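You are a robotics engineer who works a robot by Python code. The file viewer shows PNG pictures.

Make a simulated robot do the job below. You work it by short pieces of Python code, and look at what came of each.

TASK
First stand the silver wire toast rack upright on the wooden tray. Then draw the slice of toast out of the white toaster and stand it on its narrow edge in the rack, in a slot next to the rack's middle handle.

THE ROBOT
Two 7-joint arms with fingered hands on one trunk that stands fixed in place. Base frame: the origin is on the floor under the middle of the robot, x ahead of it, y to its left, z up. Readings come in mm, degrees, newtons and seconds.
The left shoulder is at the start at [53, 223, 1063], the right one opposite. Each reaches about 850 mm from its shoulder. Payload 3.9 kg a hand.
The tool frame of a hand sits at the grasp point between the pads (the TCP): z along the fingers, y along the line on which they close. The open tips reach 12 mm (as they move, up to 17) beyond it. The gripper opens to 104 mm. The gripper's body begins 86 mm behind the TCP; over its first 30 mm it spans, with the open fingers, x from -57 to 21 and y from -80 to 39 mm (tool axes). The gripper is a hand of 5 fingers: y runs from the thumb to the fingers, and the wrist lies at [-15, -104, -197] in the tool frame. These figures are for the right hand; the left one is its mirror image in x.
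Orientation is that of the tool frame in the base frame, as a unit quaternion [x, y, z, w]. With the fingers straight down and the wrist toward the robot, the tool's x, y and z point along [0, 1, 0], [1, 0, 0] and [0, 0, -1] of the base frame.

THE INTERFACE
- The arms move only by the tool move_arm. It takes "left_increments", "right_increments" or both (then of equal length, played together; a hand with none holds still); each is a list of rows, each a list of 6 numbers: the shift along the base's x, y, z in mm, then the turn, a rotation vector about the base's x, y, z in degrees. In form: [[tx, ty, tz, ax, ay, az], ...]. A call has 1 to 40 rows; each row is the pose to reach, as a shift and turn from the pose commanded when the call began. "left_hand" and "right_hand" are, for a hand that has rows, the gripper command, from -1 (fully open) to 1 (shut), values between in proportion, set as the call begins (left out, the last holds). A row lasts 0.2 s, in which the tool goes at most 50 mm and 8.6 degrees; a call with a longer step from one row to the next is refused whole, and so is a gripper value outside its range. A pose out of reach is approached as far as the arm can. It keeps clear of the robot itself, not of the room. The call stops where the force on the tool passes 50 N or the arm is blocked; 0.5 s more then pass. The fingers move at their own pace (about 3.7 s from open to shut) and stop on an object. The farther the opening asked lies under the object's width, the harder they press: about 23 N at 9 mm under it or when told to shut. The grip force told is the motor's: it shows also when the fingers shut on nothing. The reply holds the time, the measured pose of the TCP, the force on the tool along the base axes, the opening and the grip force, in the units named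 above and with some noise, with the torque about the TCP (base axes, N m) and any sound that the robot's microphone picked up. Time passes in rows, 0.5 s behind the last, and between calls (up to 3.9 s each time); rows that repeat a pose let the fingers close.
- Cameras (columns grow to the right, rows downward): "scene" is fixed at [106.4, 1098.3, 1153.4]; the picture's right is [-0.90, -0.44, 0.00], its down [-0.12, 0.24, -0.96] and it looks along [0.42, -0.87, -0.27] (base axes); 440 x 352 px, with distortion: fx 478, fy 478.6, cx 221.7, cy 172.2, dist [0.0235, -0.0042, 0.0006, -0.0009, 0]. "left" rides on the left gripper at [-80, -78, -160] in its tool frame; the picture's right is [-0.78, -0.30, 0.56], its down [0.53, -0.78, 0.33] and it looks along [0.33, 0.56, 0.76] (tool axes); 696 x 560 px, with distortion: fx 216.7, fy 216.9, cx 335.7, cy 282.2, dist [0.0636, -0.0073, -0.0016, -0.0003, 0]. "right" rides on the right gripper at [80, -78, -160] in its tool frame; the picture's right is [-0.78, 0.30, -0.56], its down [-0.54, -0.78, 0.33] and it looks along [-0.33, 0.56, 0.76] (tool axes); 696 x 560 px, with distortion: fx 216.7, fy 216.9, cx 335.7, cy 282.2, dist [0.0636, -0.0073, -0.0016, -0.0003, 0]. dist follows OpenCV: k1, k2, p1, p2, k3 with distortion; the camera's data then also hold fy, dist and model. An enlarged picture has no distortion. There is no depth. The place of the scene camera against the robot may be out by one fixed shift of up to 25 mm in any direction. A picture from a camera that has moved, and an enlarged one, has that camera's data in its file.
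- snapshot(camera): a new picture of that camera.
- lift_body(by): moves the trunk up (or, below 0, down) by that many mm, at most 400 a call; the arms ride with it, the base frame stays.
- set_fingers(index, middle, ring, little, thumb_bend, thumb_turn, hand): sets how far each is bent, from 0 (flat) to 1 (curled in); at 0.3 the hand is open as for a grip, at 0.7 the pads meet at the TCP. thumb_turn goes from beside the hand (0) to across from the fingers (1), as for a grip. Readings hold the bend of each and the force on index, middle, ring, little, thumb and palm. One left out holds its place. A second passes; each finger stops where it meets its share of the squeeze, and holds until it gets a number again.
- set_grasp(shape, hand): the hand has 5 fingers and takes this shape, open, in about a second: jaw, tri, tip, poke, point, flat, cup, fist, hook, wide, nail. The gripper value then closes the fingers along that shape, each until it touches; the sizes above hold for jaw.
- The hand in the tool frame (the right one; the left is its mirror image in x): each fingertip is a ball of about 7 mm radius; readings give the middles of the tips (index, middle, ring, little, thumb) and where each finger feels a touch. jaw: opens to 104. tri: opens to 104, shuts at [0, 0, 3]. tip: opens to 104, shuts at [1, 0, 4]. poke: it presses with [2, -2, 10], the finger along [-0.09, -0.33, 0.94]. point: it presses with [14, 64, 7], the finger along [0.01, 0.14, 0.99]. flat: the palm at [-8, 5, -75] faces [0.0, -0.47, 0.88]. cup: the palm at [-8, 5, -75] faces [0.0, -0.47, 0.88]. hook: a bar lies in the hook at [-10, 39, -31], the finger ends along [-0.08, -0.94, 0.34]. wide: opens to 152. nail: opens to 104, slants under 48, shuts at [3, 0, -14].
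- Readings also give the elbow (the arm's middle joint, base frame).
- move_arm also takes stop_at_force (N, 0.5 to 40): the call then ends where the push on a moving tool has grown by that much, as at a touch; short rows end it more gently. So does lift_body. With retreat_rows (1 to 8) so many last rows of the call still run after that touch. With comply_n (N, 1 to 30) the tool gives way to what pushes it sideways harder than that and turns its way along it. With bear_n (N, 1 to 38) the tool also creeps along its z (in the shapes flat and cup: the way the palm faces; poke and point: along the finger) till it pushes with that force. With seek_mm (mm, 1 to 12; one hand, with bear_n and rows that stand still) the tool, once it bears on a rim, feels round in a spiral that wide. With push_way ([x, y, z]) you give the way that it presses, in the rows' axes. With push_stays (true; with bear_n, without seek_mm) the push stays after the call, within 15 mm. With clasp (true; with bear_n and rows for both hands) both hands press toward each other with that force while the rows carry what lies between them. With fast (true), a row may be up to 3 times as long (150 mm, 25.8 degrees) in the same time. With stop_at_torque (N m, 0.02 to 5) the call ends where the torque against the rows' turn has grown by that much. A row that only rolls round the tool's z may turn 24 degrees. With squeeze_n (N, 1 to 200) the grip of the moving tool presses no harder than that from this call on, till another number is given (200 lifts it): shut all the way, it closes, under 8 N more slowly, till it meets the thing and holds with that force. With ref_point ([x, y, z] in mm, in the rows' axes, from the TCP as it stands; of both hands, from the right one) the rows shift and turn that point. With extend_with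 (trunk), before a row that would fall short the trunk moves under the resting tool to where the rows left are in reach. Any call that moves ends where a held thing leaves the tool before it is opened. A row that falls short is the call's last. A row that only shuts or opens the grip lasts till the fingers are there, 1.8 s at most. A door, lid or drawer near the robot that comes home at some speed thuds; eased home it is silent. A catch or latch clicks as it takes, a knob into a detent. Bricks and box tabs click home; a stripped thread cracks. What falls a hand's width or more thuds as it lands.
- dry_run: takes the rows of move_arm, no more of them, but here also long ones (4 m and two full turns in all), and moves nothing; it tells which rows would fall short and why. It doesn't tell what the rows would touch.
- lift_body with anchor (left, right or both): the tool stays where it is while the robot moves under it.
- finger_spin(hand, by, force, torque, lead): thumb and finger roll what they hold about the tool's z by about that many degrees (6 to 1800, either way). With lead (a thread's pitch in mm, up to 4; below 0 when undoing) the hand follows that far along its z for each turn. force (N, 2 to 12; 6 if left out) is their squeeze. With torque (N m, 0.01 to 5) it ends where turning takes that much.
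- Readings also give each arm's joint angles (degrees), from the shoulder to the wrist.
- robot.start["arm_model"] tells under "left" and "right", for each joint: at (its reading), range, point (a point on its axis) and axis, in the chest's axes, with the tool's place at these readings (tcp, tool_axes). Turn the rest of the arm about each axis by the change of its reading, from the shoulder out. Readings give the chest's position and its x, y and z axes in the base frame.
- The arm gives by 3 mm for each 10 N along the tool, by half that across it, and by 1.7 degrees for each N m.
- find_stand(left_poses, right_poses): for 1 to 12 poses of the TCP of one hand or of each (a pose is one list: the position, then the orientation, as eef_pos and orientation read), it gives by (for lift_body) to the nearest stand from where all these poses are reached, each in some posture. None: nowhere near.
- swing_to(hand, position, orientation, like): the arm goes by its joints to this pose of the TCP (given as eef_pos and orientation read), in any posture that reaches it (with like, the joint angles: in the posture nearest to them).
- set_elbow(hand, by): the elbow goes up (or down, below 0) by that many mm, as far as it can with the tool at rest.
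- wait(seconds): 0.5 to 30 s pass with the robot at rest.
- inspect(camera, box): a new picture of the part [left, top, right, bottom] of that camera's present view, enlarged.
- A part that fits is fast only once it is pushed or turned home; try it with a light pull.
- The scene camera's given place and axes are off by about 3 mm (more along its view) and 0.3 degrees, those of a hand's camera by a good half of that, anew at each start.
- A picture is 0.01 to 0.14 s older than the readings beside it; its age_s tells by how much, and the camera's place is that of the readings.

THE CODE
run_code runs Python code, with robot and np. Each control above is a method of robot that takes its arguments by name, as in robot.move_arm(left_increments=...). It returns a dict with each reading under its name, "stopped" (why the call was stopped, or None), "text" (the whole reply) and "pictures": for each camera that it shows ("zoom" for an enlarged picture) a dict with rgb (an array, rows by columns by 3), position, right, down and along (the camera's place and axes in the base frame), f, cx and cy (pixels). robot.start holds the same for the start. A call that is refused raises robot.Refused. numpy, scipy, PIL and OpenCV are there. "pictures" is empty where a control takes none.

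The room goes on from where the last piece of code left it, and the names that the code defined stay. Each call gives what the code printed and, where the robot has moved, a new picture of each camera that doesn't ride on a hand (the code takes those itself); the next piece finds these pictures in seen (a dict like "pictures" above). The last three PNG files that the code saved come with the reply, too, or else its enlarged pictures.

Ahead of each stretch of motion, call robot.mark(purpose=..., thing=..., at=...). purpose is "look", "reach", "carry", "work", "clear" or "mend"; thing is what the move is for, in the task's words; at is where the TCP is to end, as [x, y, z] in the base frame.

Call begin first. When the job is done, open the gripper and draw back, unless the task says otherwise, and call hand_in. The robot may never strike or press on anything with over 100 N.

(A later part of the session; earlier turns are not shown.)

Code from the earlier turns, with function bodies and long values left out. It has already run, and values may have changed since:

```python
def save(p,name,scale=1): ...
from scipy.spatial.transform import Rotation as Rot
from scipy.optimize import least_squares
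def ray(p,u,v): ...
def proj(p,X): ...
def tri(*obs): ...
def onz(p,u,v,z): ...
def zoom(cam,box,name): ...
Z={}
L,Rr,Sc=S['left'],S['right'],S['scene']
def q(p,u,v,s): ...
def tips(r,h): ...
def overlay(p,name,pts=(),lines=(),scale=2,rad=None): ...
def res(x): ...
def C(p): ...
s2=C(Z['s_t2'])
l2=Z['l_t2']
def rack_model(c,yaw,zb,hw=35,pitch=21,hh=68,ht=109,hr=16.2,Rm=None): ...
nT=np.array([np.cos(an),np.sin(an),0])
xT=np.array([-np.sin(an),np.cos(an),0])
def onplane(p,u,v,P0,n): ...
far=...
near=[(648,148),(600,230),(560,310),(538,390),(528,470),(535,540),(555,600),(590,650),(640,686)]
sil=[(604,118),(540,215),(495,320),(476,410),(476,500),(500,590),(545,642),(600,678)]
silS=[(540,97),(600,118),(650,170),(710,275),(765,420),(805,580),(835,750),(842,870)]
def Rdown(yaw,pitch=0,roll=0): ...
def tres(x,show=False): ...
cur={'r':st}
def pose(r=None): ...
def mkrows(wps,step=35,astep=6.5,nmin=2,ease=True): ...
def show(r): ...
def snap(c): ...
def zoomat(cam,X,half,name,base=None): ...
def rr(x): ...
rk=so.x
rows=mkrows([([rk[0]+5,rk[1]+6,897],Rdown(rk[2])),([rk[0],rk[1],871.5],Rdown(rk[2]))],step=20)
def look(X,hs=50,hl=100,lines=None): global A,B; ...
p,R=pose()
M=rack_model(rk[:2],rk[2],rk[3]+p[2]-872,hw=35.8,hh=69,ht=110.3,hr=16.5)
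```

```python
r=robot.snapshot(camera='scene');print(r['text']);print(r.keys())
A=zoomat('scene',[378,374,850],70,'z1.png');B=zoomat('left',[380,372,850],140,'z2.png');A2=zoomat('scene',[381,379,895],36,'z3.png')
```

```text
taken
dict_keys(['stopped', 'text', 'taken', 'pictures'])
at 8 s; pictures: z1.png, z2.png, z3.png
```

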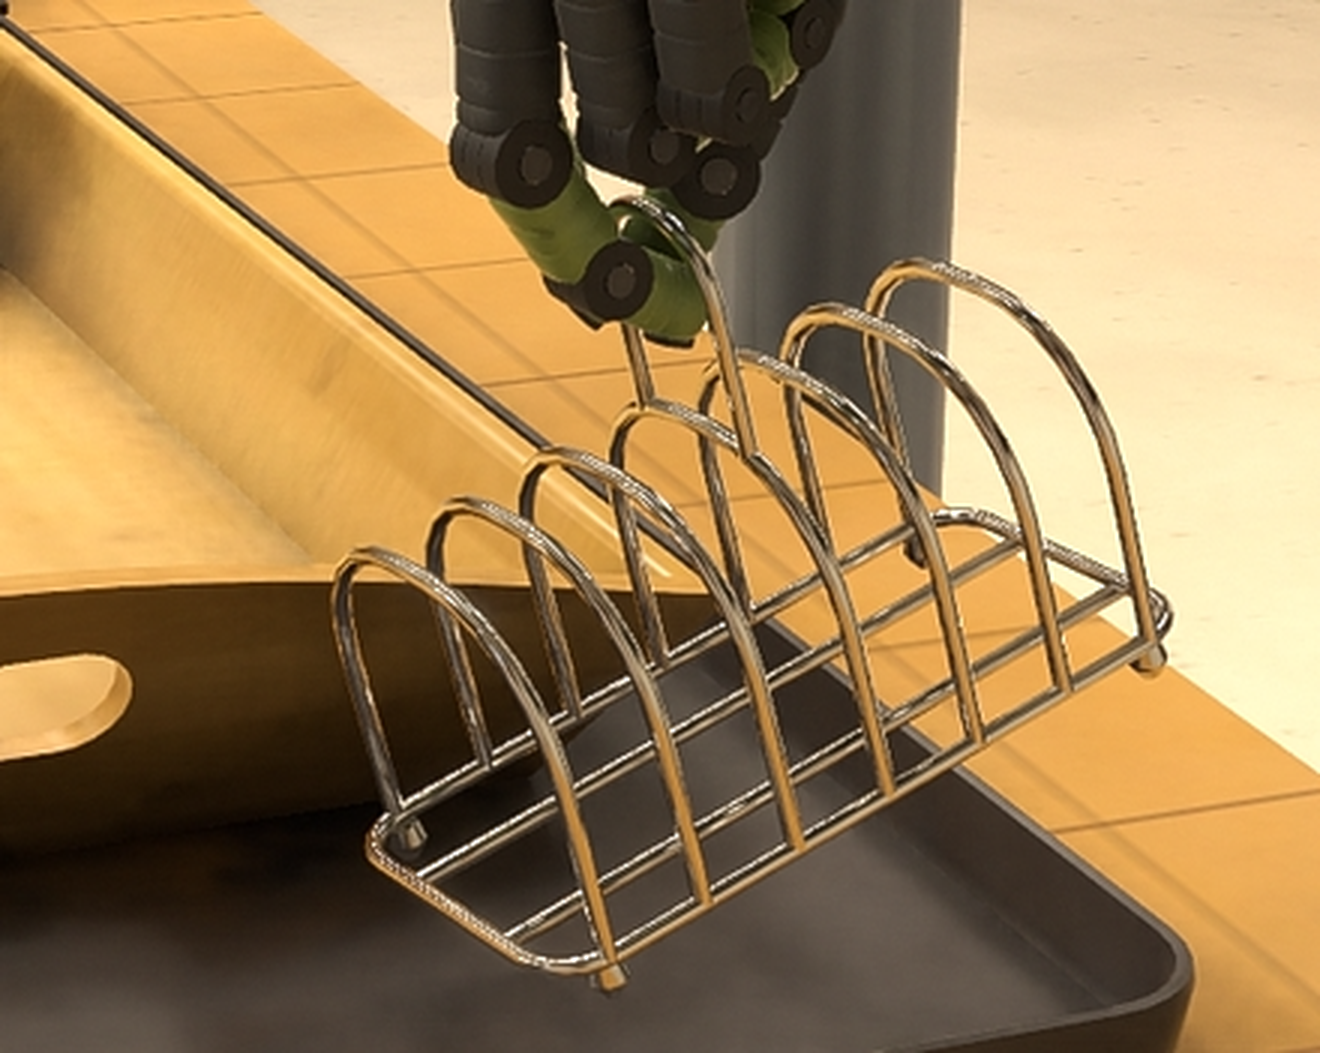

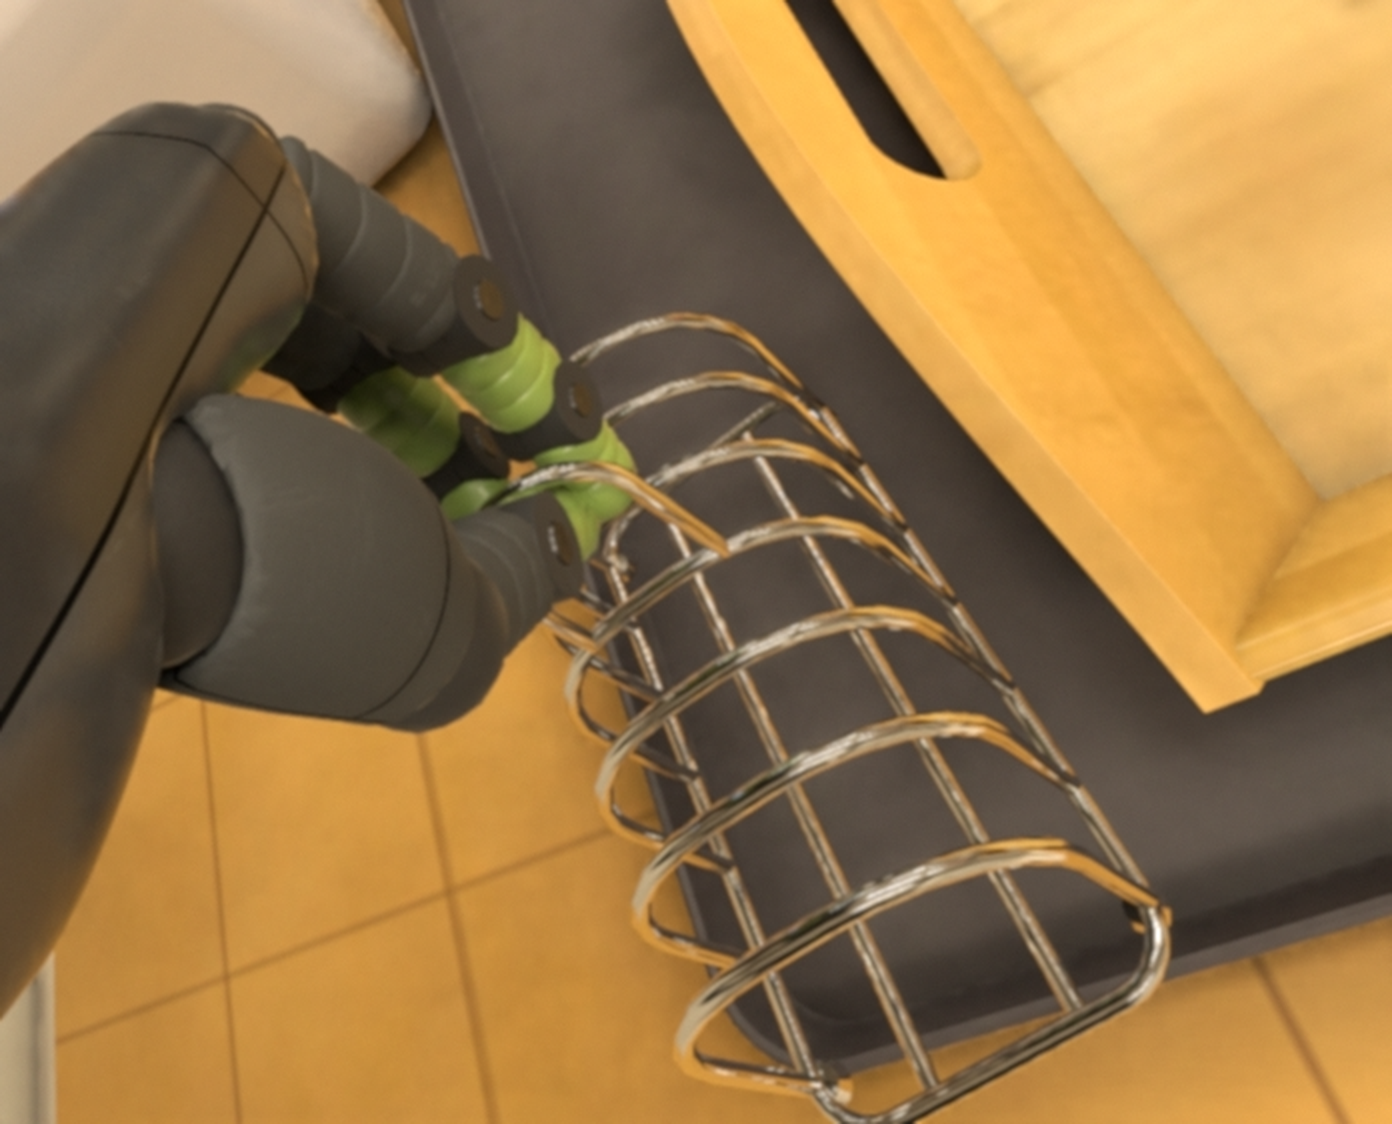

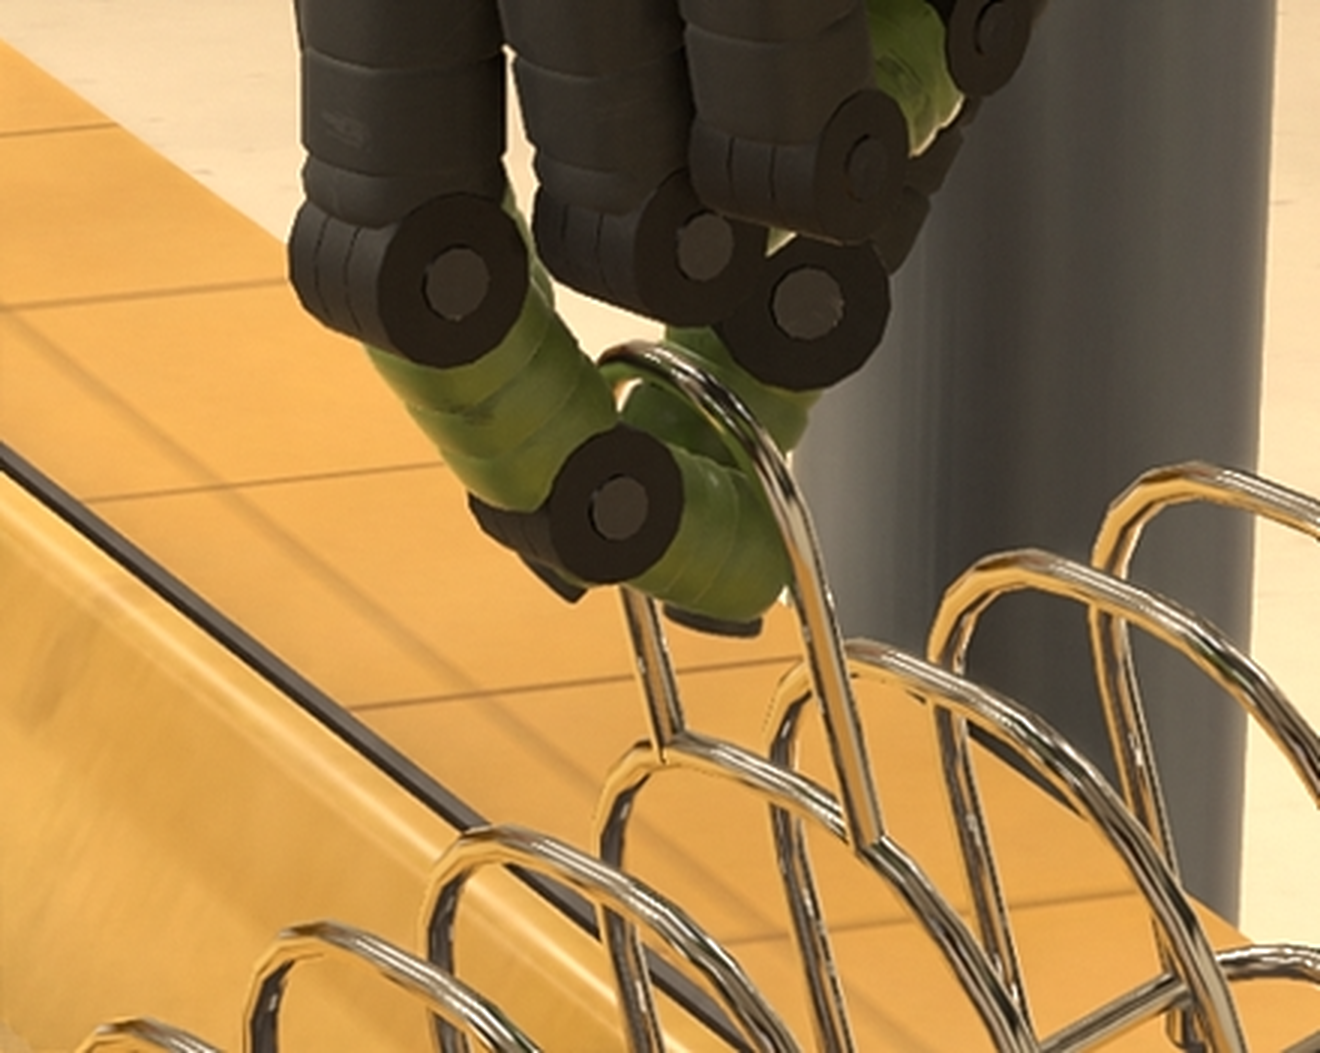

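```python
def fitrack(obs,x0):
    def f(x):
        R=Rot.from_rotvec(x[3:]);out=[]
        for p,s,m,uv in obs:
            o,d=ray(*q(p,*uv,s));v=R.apply(m)+x[:3]-o;out+=list(v-d*(v@d))
        return out
    so=least_squares(f,x0);print('rms',np.std(so.fun));return so.x[:3],Rot.from_rotvec(so.x[3:])
def hb(i,side): return [63-21*i,side*35.8,0]
obs=[(A,3,hb(i,-1),uv) for i,uv in [(0,(395,812)),(1,(485,765)),(2,(573,716)),(3,(660,668)),(6,(912,528))]]
obs+=[(A,3,hb(i,1),uv) for i,uv in enumerate([(609,959),(703,905),(796,851),(887,797),(977,744),(1064,692),(1149,641)])]
obs+=[(B,2,hb(i,-1),uv) for i,uv in [(0,(822,408)),(1,(860,463)),(2,(903,526)),(3,(952,598)),(4,(1009,684)),(5,(1076,785)),(6,(1155,907))]]
obs+=[(B,2,hb(i,1),uv) for i,uv in [(2,(661,694)),(3,(693,774)),(4,(728,864)),(6,(818,1086))]]
cR,RR=fitrack(obs,[370,360,800,0,0,.85]);print(cR,RR.as_euler('ZYX',degrees=True))
M=rack_model(cR[:2],0,cR[2],hw=35.8,hh=69,ht=110.3,hr=16.5,Rm=RR.as_matrix())
overlay(A,'z1.png',lines=M,scale=3);overlay(B,'z2.png',lines=M,scale=2)
p,R=pose();c_t=R.inv().apply(cR-p);R_t=R.inv()*RR
print('rack base in tool',c_t,'handle top in tool',R.inv().apply(cR+RR.apply([0,0,110.3])-p))
Rgoal=Rot.from_euler('z',36,degrees=True)*R_t.inv()
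pgoal=np.array([625,285,771])-Rgoal.apply(c_t);print(pgoal,Rgoal.as_matrix().round(2))
# tray rim and floor
print(tri(q(L,815,600,2),q(C(Sc),600,665,3)))
PF=Z['pre_full']
print('floor nl',tri(q(L,1003,584,2),q(Rr,166,541,2),q(PF,1143,778,2)),tri(q(L,1003,584,2),q(PF,1143,778,2)))
print('floor fl',tri(q(L,718,545,2),q(Rr,76,185,2),q(PF,829,388,2)))
print('knot',tri(q(L,893,501,2),q(Rr,279,418,2),q(PF,1145,512,2)))
print('rim fl',tri(q(L,673,555,2),q(PF,748,361,2)))
```

```text
rms 0.8071772871447401
[363.43125674 358.02400904 807.46359017] [56.68979281 15.52547899  0.3828258 ]
rack base in tool [ -0.75781224 -28.0853915   90.28350995] handle top in tool [  2.78045821   1.44182641 -15.93190345]
[628.61044245 284.35209595 865.48291163] [[-0.47  0.85  0.22]
 [ 0.88  0.45  0.15]
 [ 0.03  0.27 -0.96]]
(array([478.6, 418.9, 840.1]), [6.6, 6.6])
floor nl (array([445.2, 286.5, 765.5]), [1.1, 1.4, 2.1]) (array([448.1, 283.8, 750.7]), [0.6, 0.6])
floor fl (array([656.3, 505.3, 757.2]), [0.6, 0.5, 1.1])
knot (array([570.9, 309.1, 763.1]), [0.4, 1.3, 1.2])
rim fl (array([642.5, 549.4, 813.6]), [0.7, 0.7])
at 8 s; pictures: z1.png, z2.png
```

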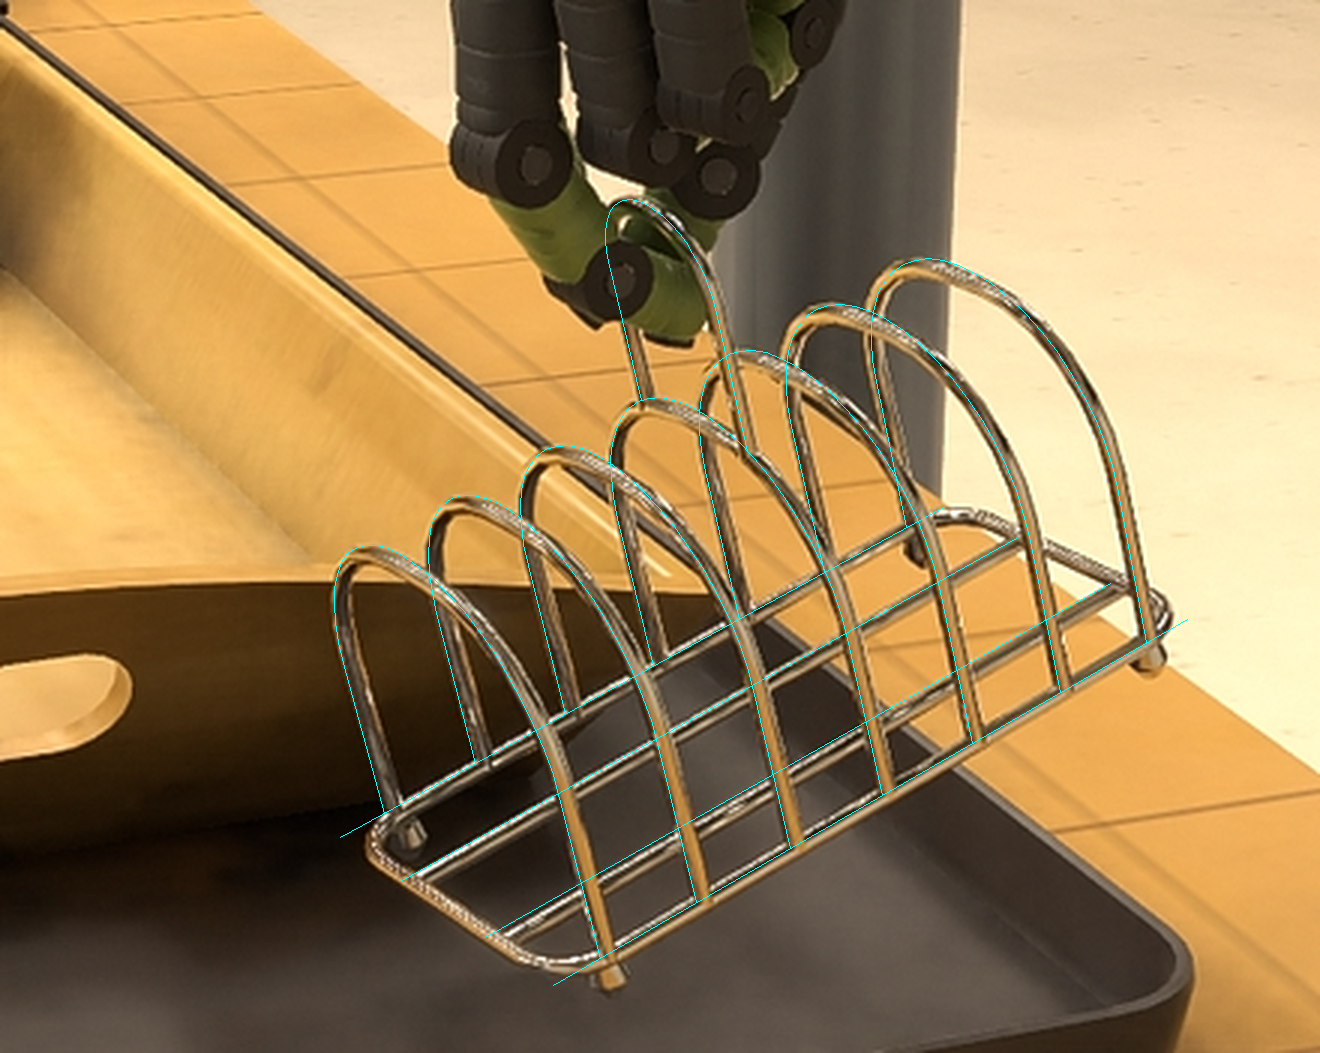

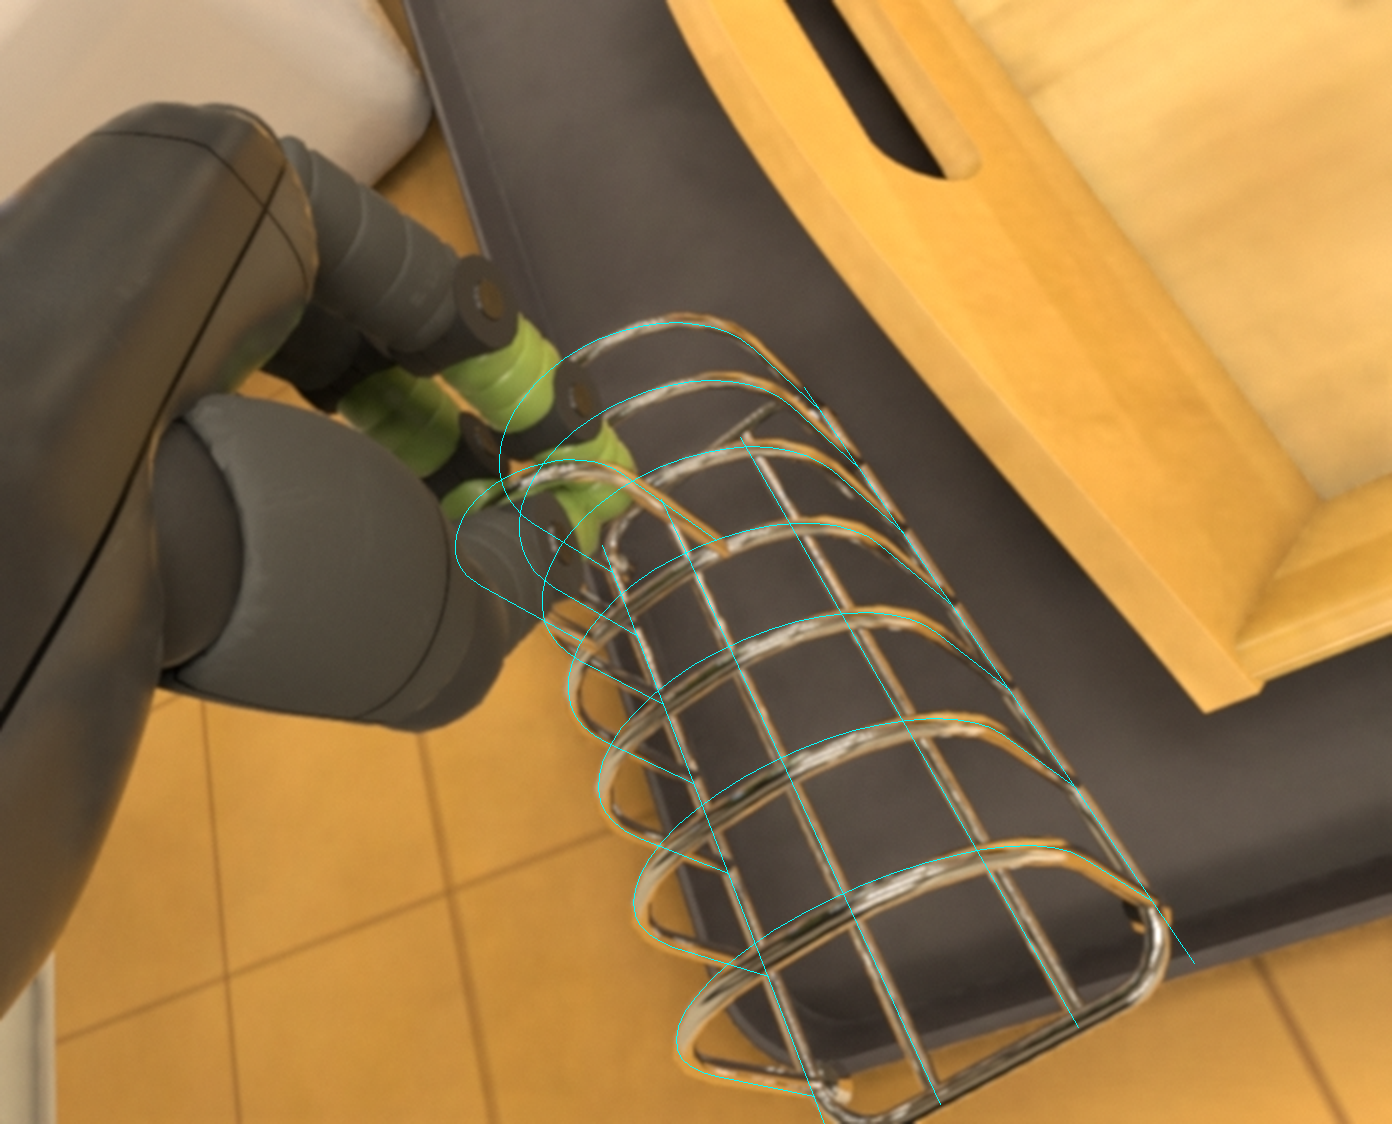

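```python
from scipy.spatial.transform import Slerp
p,R=pose()
Rgoal=Rot.from_euler('z',36,degrees=True)*R_t.inv()
pgoal=np.array([622,288,770])-Rgoal.apply(c_t)
Rmid=Rot.from_euler('z',49,degrees=True)*R_t.inv()
wps=[([383,380,960],Rmid),([425,364,988],Rmid),([540,320,975],Slerp([0,1],Rot.concatenate([Rmid,Rgoal]))(.6)),([pgoal[0]-10,pgoal[1]+4,925],Rgoal),(pgoal+[0,0,24],Rgoal)]
rows=mkrows(wps,step=24,astep=4.5)
d=robot.dry_run(left_increments=rows);print(len(rows),d['text'])
if d['text'].startswith('every row'):
    robot.mark(purpose='carry',thing='silver wire toast rack',at=pgoal.round().tolist())
    show(robot.move_arm(left_increments=rows))
    p,R=pose();cR=p+R.apply(c_t);RR=R*R_t
    M=rack_model(cR[:2],0,cR[2],hw=35.8,hh=69,ht=110.3,hr=16.5,Rm=RR.as_matrix())
    look(cR+[0,0,55],55,140)
```

```text
19 left hand would fall short: row 4, 5 (row 4: joint 4, 6 at its end (1 is at the shoulder); short by 15.0 mm and 4.0 degrees; another posture of the arm reaches the last pose; with extend_with the robot looks for a place from which the rows are in reach)
left fingertips at the last pose, as now bent (base frame): [[634.0, 281.0, 885.0], [622.0, 297.0, 887.0], [596.0, 297.0, 950.0], [588.0, 306.0, 956.0], [626.0, 287.0, 887.0]]
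at 8 s; pictures: scene
```

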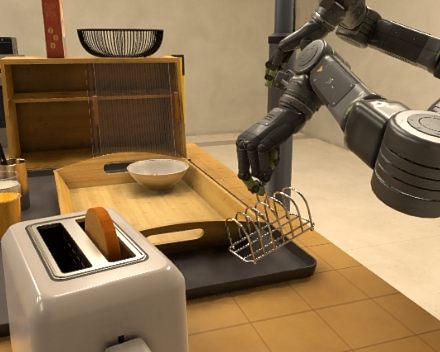

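```python
sl=Slerp([0,1],Rot.concatenate([R,Rgoal]))
wps=[([420,420,962],sl(.4)),([470,408,986],sl(.65)),([565,335,975],sl(.95)),([pgoal[0]-8,pgoal[1]+6,925],Rgoal),(pgoal+[0,0,24],Rgoal)]
rows=mkrows(wps,step=24,astep=4.5)
d=robot.dry_run(left_increments=rows);print(len(rows),d['text'])
nw=np.array([.725,-.689,0]);W0=np.array([395,289,0])
corn=np.array([[sx*75,sy*38,-10] for sx in(-1,1) for sy in(-1,1)])
for r_ in rows:
    Rk=Rot.from_rotvec(r_[3:],degrees=True)*R;X=p+r_[:3]+Rk.apply(c_t+R_t.apply(corn));w=(X-W0)@nw
    print(round(w.min()),round(w.max()),round(X[:,2].min()),end=' | ')
if d['text'].startswith('every row'):
    robot.mark(purpose='carry',thing='silver wire toast rack',at=pgoal.round().tolist())
    show(robot.move_arm(left_increments=rows))
    p,R=pose();cR=p+R.apply(c_t);RR=R*R_t
    M=rack_model(cR[:2],0,cR[2],hw=35.8,hh=69,ht=110.3,hr=16.5,Rm=RR.as_matrix())
    look(cR+[0,0,55],55,140)
```

```text
17 every row is in reach
left fingertips at the last pose, as now bent (base frame): [[634.0, 281.0, 885.0], [622.0, 297.0, 887.0], [596.0, 297.0, 950.0], [588.0, 306.0, 956.0], [626.0, 287.0, 887.0]]
-124 -26 787 | -127 -33 805 | -125 -37 826 | -117 -35 843 | -100 -24 859 | -82 0 872 | -63 24 875 | -41 50 876 | -17 78 875 | 8 105 873 | 32 131 871 | 54 155 865 | 77 178 851 | 96 198 833 | 108 210 813 | 113 215 795 | 114 216 784 | stopped None
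t: 12.3
left_eef_pos: [625.8, 288.7, 887.6]
left_orientation: [0.509, 0.851, 0.121, 0.055]
left_force: [0.1, 1.0, -2.3]
left_torque: [0.0, 0.0, 0.01]
left_opening: 0.2
left_gripper_force: 21.4
left_shape: tri
left_bend: [0.71, 0.73, 1.0, 1.0, 0.7, 1.0]
left_finger forces: [0.0, 0.0, 0.0, 0.1, 0.1, 0.0]
left_fingertips: [[-8.4, 3.4, 3.4], [10.8, -1.2, 1.0], [25.7, -3.8, -65.9], [37.0, -5.6, -71.3], [0.2, -1.3, 0.1]]
left_joint angles: [68.1, 40.0, -49.2, 101.0, 18.5, -95.1, 63.0]
left_elbow: [285.5, 421.4, 941.9]
left joints allow a turn about the tool's z of: [180.0, -120.0]
trunk travel left (down, up): [-186.0, 205.0]
chest position: [16.1, 1.7, 1069.3]
at 12 s; pictures: scene, z1.png, z2.png
```

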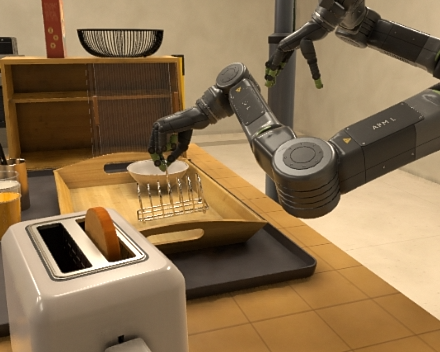

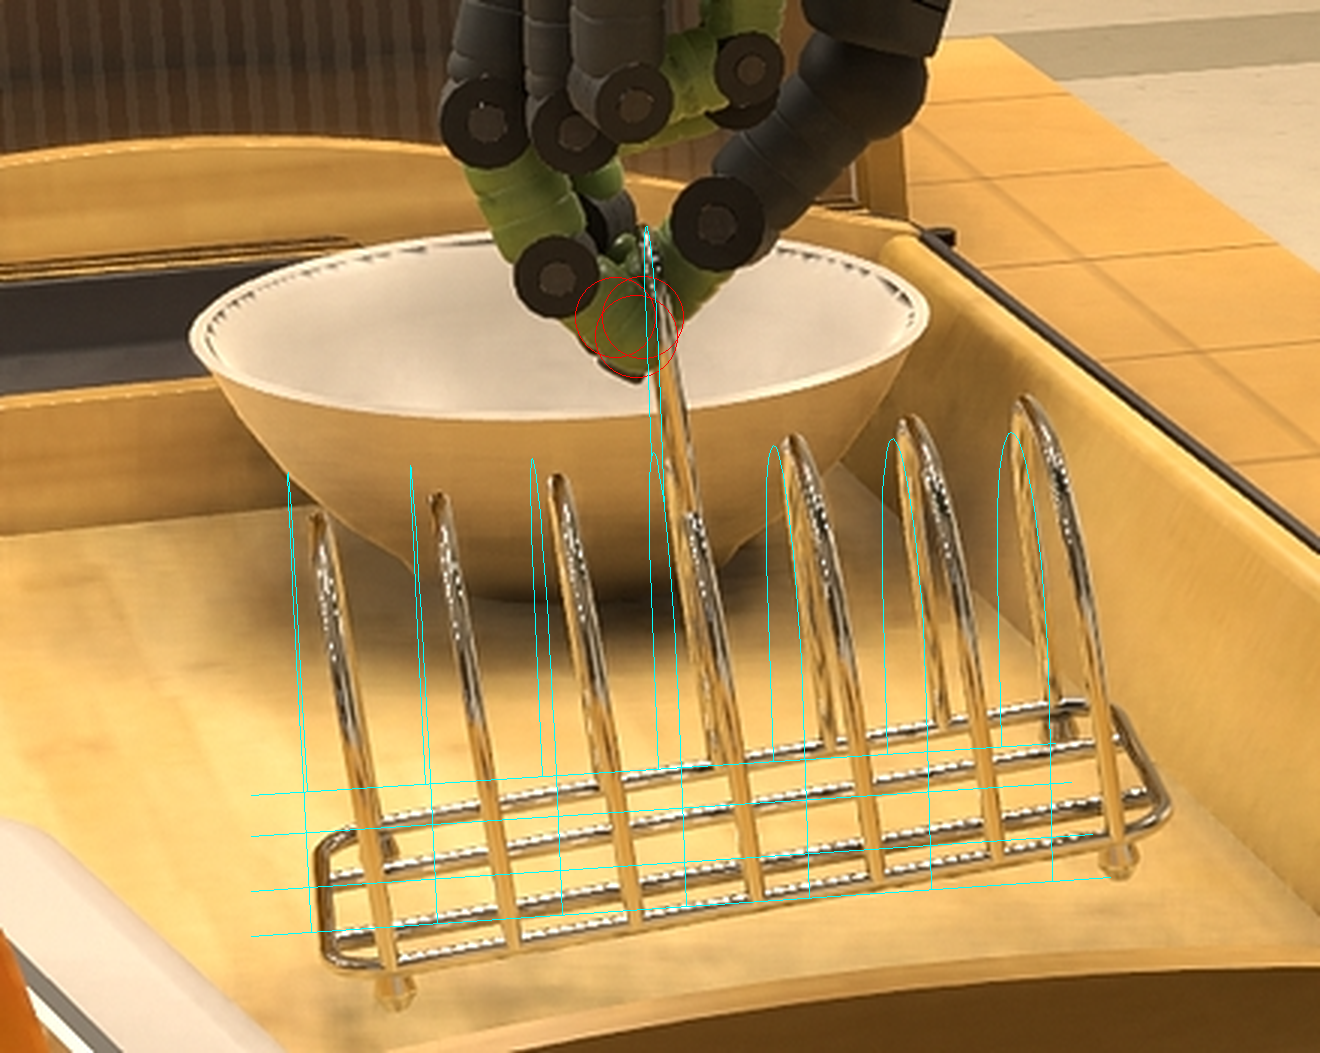

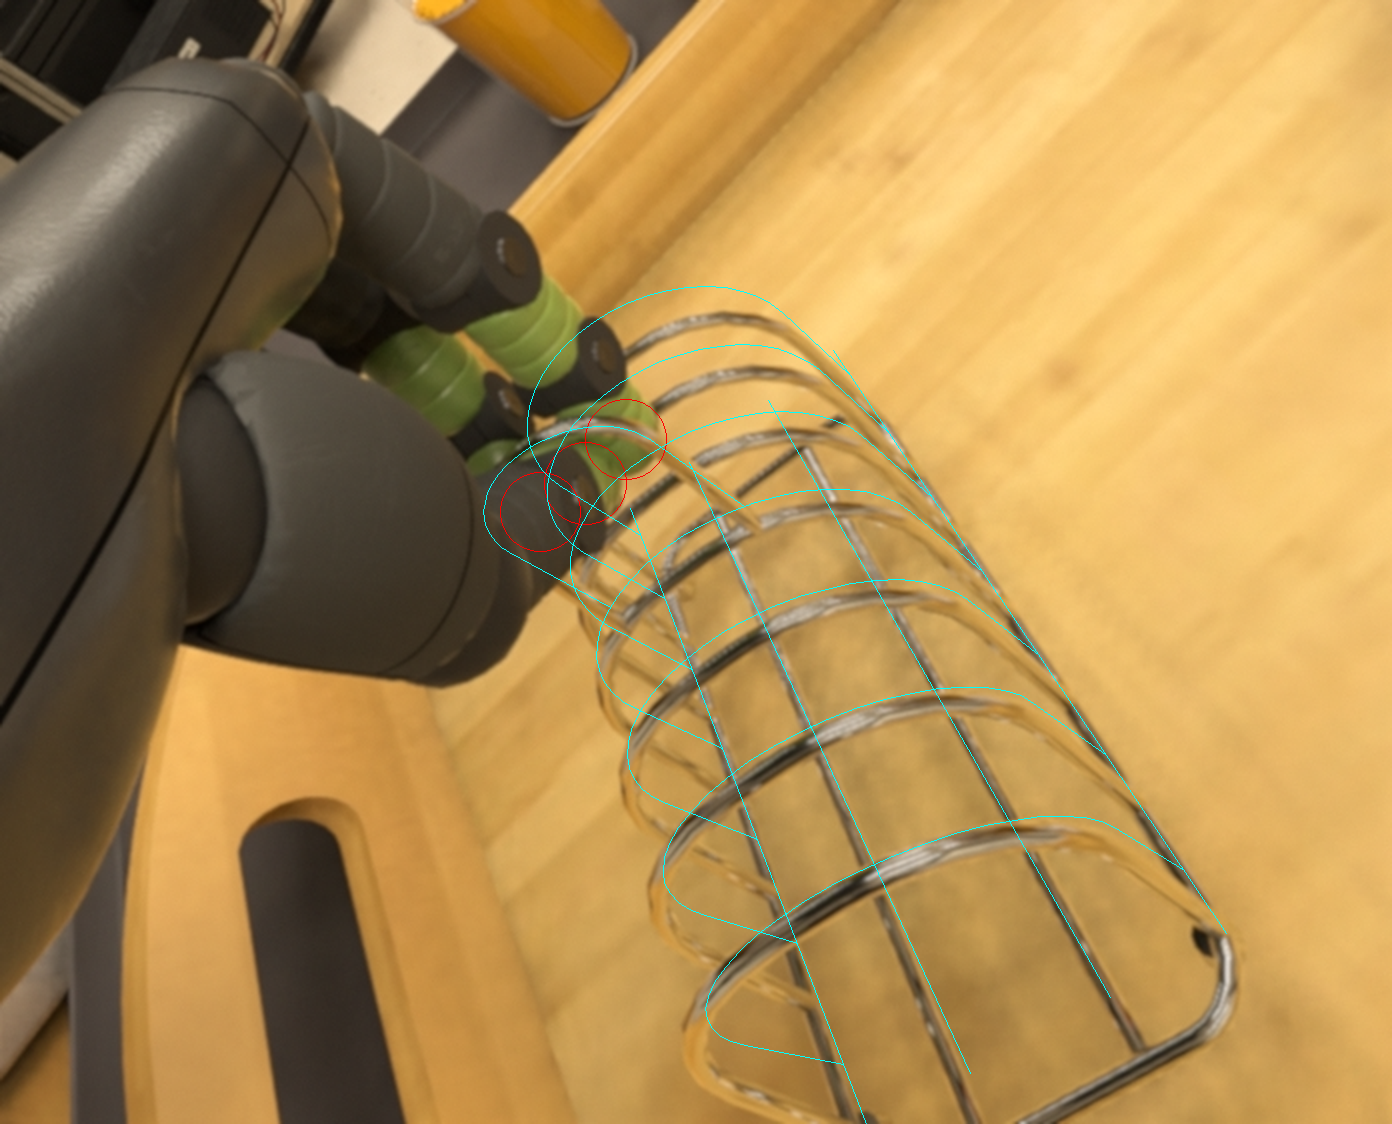

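```python
p,R=pose()
ax=np.array([-np.sin(np.radians(36)),np.cos(np.radians(36)),0])
Rn=Rot.from_rotvec(-4*ax,degrees=True)*R
print(Rn.as_matrix()[:,2])
rows=mkrows([([p[0],p[1],862],Rn)],step=5,astep=2)
show(robot.move_arm(left_increments=rows,stop_at_force=4))
M=rack_model([621,288],36,769,hw=35.8,hh=69,ht=110.3,hr=16.5)
look([621,288,825],55,140)
```

```text
[ 0.27050597  0.18898754 -0.94398635]
stopped None
t: 13.9
left_eef_pos: [625.9, 286.5, 863.7]
left_orientation: [0.505, 0.847, 0.153, 0.068]
left_force: [0.3, 0.1, 0.7]
left_torque: [0.02, 0.02, 0.01]
left_opening: 0.2
left_gripper_force: 21.9
left_shape: tri
left_bend: [0.71, 0.73, 1.0, 1.0, 0.7, 1.0]
left_finger forces: [0.1, 0.0, 0.1, 0.0, 0.0, 0.0]
left_fingertips: [[-8.4, 3.4, 3.4], [10.8, -1.2, 1.0], [25.7, -3.8, -65.9], [37.0, -5.6, -71.3], [0.3, -0.7, -0.8]]
left_joint angles: [65.2, 40.7, -52.6, 102.3, 12.6, -91.9, 67.0]
left_elbow: [272.9, 425.9, 931.7]
left joints allow a turn about the tool's z of: [220.0, -40.0]
trunk travel left (down, up): [-186.0, 205.0]
chest position: [15.6, 1.6, 1069.8]
at 14 s; pictures: scene, z1.png, z2.png
```

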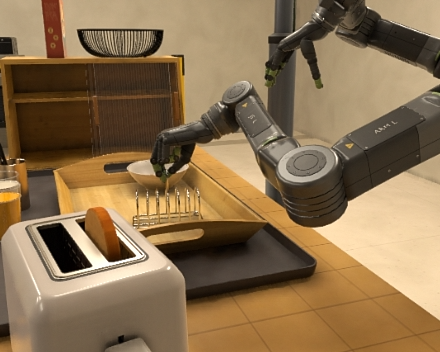

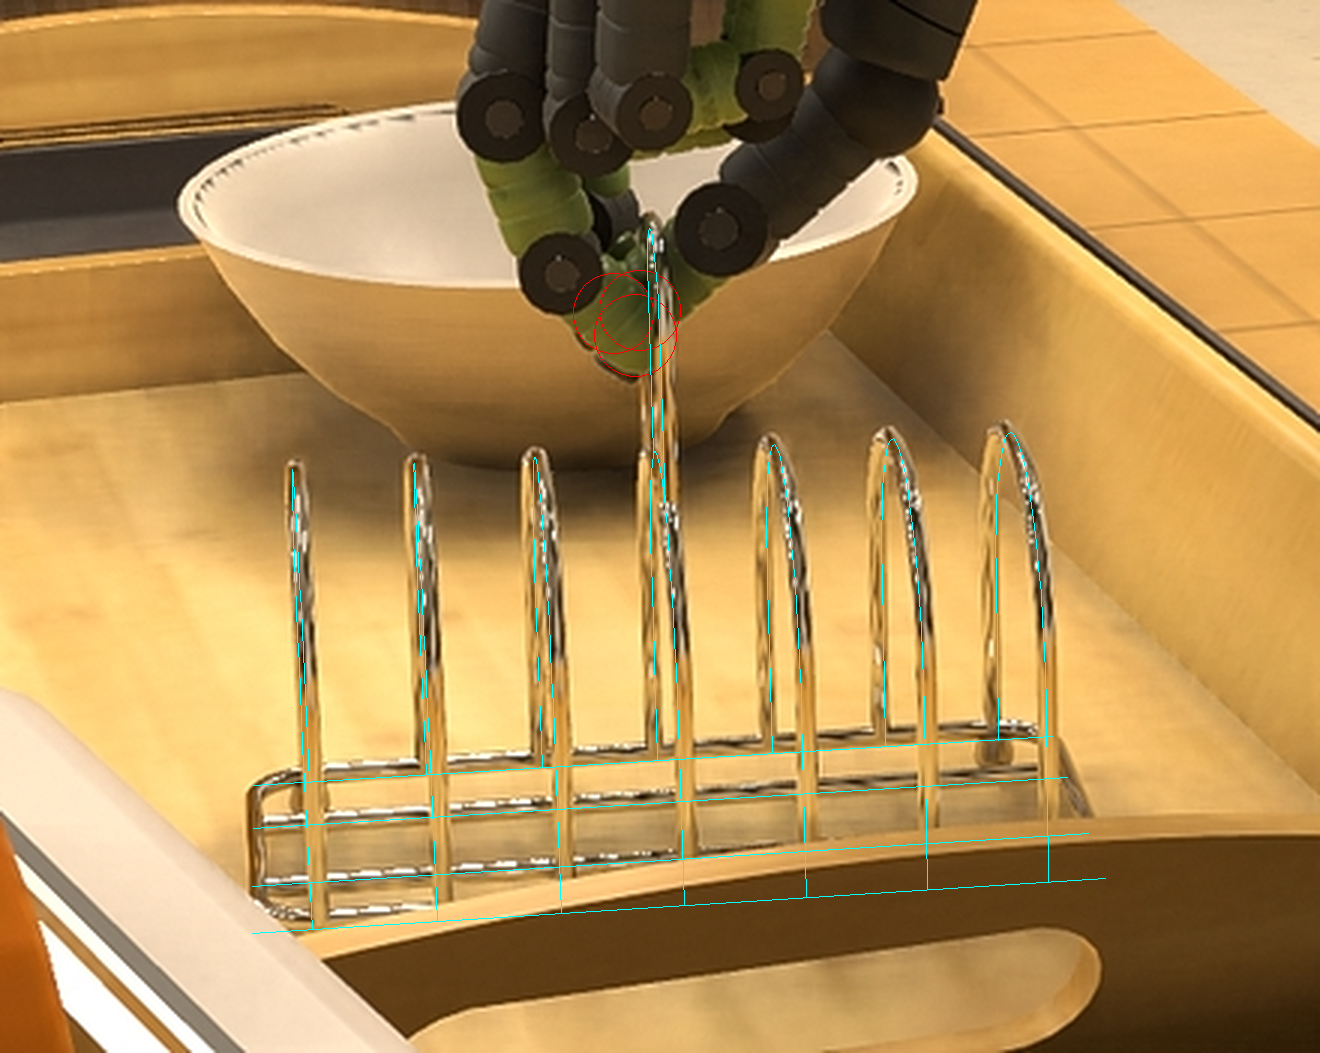

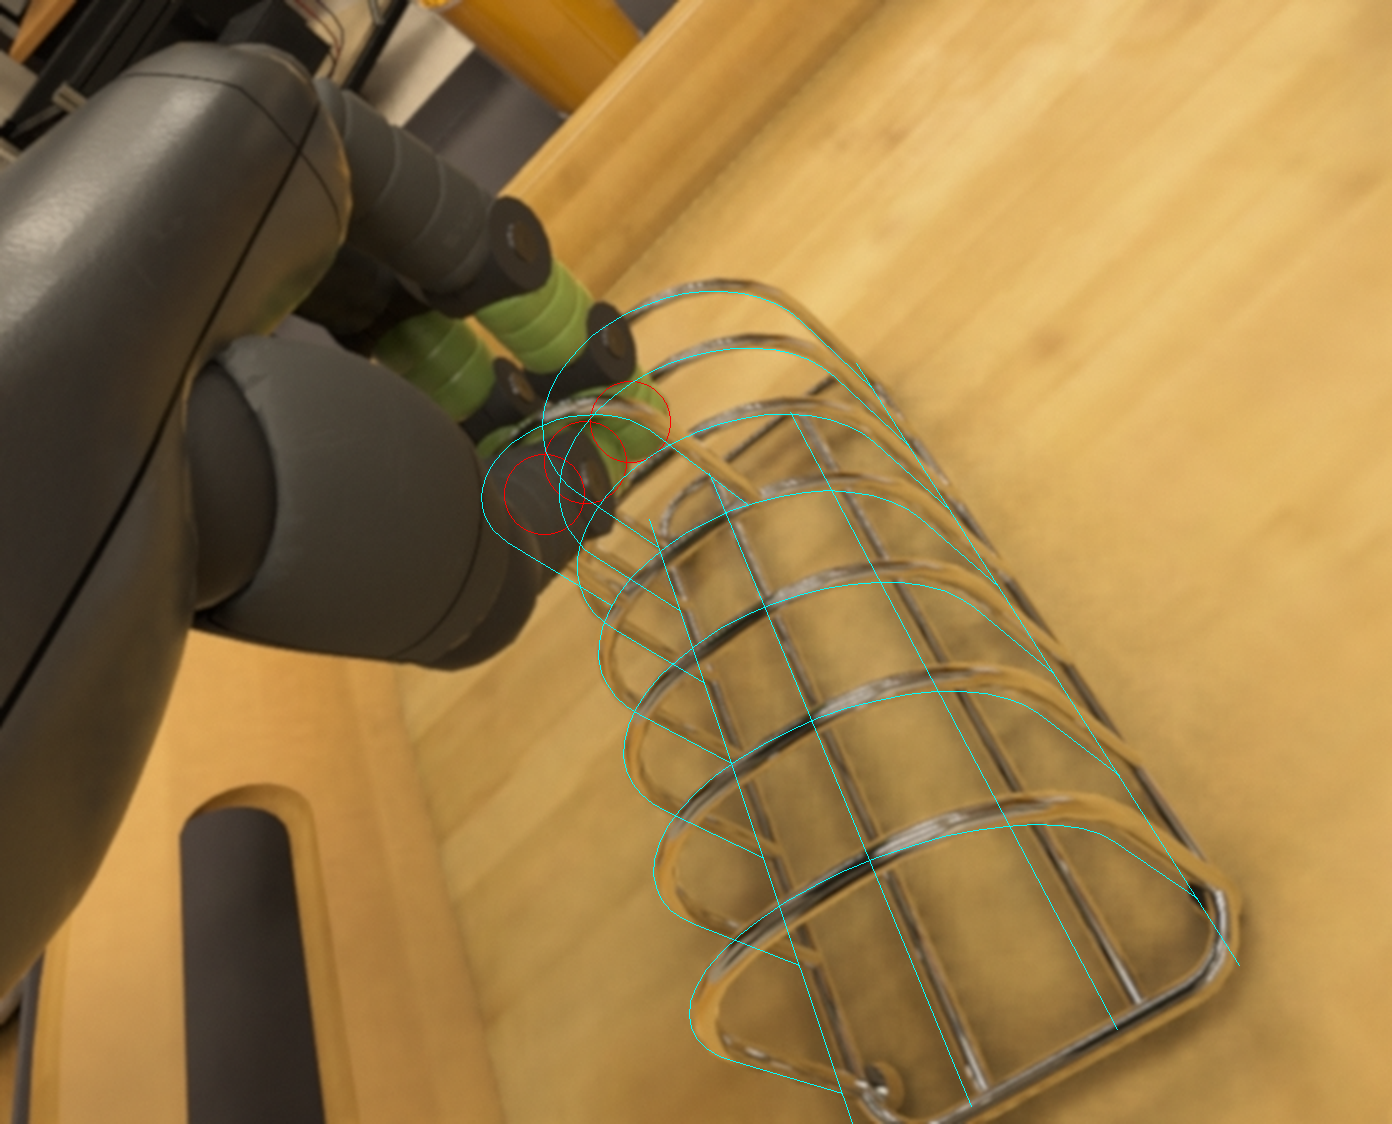

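```python
l3=Z['t3_l']
near3=[(482,846),(440,820),(405,778),(386,720),(390,660),(420,595),(470,550),(530,515),(600,490),(680,480),(760,492)]
sil3=[(400,575),(435,535),(500,488),(580,455),(675,440),(770,462)]
sets=[('far',s2,3,far,0,0,1),('silS',s2,3,silS,-1,1,0),('near',l2,2,near,-1,0,1),('sil',l2,2,sil,0,-1,0),('near3',l3,2,near3,-1,0,1),('sil3',l3,2,sil3,0,-1,0)]
def tres(x,show=False):
    a,tilt,th,cx,cz,ra,rb,yw=x
    nn=Rot.from_euler('z',yw,degrees=True).apply(nT)
    n=nn*np.cos(np.radians(tilt))-np.array([0,0,1])*np.sin(np.radians(tilt));P0=nT*a+xT*20+[0,0,942];out=[]
    for nm,p_,s,lst,k,dd,ins in sets:
        X=np.array([onplane(*q(p_,*uv,s),P0+(k*th+dd)*n,n) for uv in lst])
        if show:print(nm,[(round(x@xT),round(x[2])) for x in X])
        out+=list((np.hypot((X@xT-cx)/ra,(X[:,2]-cz)/rb)-1)*45+ins)
    return out+[yw*.5]
so=least_squares(tres,[837,1,13,22,915,48,45,0]);print(so.x.round(1),np.std(so.fun));tres(so.x,True)
p,R=pose()
Rt=Rdown(56.3,0,15);pg=nT*(so.x[0]-so.x[2]/2)+xT*(so.x[3]-20)+[0,0,944.5];print(pg)
sl=Slerp([0,1],Rot.concatenate([R,Rt]))
wps=[(p+[-3,-2,42],R),([590,380,960],sl(.3)),([500,600,1000],sl(.85)),(pg+[0,0,42],Rt)]
rows=mkrows(wps,step=36);print(rows)
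print(robot.dry_run(left_increments=rows+[list(np.array(rows[-1])-[0,0,42,0,0,0])])['text'])
```

```text
[ 8.363e+02  8.000e-01  1.320e+01  2.040e+01  9.151e+02  4.830e+01
  4.440e+01 -0.000e+00] 1.1012506324018927
far [(-27, 914), (-25, 923), (-19, 936), (-11, 945), (2, 952), (17, 956), (31, 956), (43, 953), (52, 948), (59, 941), (64, 933), (66, 923), (65, 915)]
silS [(4, 954), (21, 958), (33, 957), (47, 953), (58, 946), (65, 936), (69, 924), (68, 914)]
near [(-8, 951), (3, 956), (14, 959), (25, 960), (35, 958), (44, 953), (52, 947), (59, 939), (65, 928)]
sil [(-10, 951), (4, 957), (18, 960), (30, 959), (42, 955), (54, 947), (62, 937), (68, 925)]
near3 [(65, 925), (63, 933), (57, 942), (47, 951), (35, 956), (21, 959), (9, 957), (-2, 954), (-12, 948), (-21, 940), (-26, 929)]
sil3 [(27, 959), (17, 959), (3, 956), (-10, 950), (-21, 940), (-26, 926)]
[460.04796691 690.50329503 944.5       ]
[[-0.53, -1.4, 15.73, 0.0, 0.0, 0.0], [-2.78, -2.0, 40.5, 0.0, 0.0, 0.0], [-9.11, 11.08, 62.33, -0.15, 0.98, 1.29], [-19.74, 44.13, 79.78, -0.53, 3.4, 4.48], [-31.81, 81.86, 92.78, -0.95, 6.06, 7.99], [-43.25, 113.11, 102.08, -1.26, 8.09, 10.67], [-55.32, 144.22, 110.66, -1.57, 10.06, 13.27], [-68.05, 175.94, 118.51, -1.88, 12.01, 15.84], [-81.26, 208.05, 125.29, -2.17, 13.91, 18.35], [-94.78, 240.34, 130.71, -2.46, 15.73, 20.74], [-108.45, 272.59, 134.45, -2.72, 17.42, 22.97], [-122.09, 304.58, 136.21, -2.96, 18.96, 25.0], [-135.7, 336.22, 135.23, -3.18, 20.32, 26.8], [-149.61, 367.77, 130.78, -3.37, 21.54, 28.41], [-160.18, 391.41, 125.82, -3.49, 22.36, 29.49], [-165.85, 404.0, 122.8, -3.56, 22.77, 30.04]]
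every row is in reach
left fingertips at the last pose, as now bent (base frame): [[469.0, 689.0, 938.0], [451.0, 696.0, 945.0], [452.0, 692.0, 1013.0], [443.0, 695.0, 1021.0], [461.0, 691.0, 944.0]]
at 14 s; pictures: scene
```

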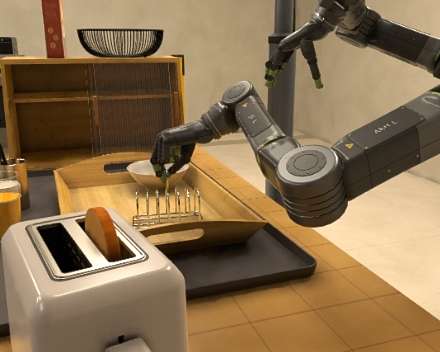

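```python
robot.mark(purpose='clear',thing='silver wire toast rack',at=(p+[-3,-2,42]).round().tolist())
show(robot.move_arm(left_increments=[[0,0,0,0,0,0]],left_hand=0.33))
A=zoomat('scene',[621,288,825],50,'z1.png');B=zoomat('left',[621,288,815],125,'z2.png')
Z['rk3_s'],Z['rk3_l']=A,B
```

```text
stopped None
t: 15.1
left_eef_pos: [627.1, 287.8, 862.2]
left_orientation: [0.505, 0.847, 0.153, 0.068]
left_force: [1.3, -0.6, -0.1]
left_mean force: [0.15, -0.04, 0.05]
left_torque: [-0.02, -0.02, 0.0]
left_opening: 35.8
left_gripper_force: 0.0
left_shape: tri
left_bend: [0.57, 0.57, 0.95, 0.97, 0.56, 1.0]
left_finger forces: [0.0, 0.1, 0.1, 0.0, 0.0, 0.0]
left_fingertips: [[-9.6, 23.4, 3.8], [7.6, 25.2, 3.1], [24.7, -6.2, -56.1], [36.5, -7.6, -63.0], [0.0, -24.9, 2.8]]
left_joint angles: [65.1, 40.7, -52.6, 102.2, 12.7, -91.7, 67.0]
left_elbow: [272.9, 425.9, 931.7]
left joints allow a turn about the tool's z of: [220.0, -40.0]
trunk travel left (down, up): [-186.0, 205.0]
chest position: [15.6, 1.5, 1069.7]
at 15 s; pictures: scene, z1.png, z2.png
```

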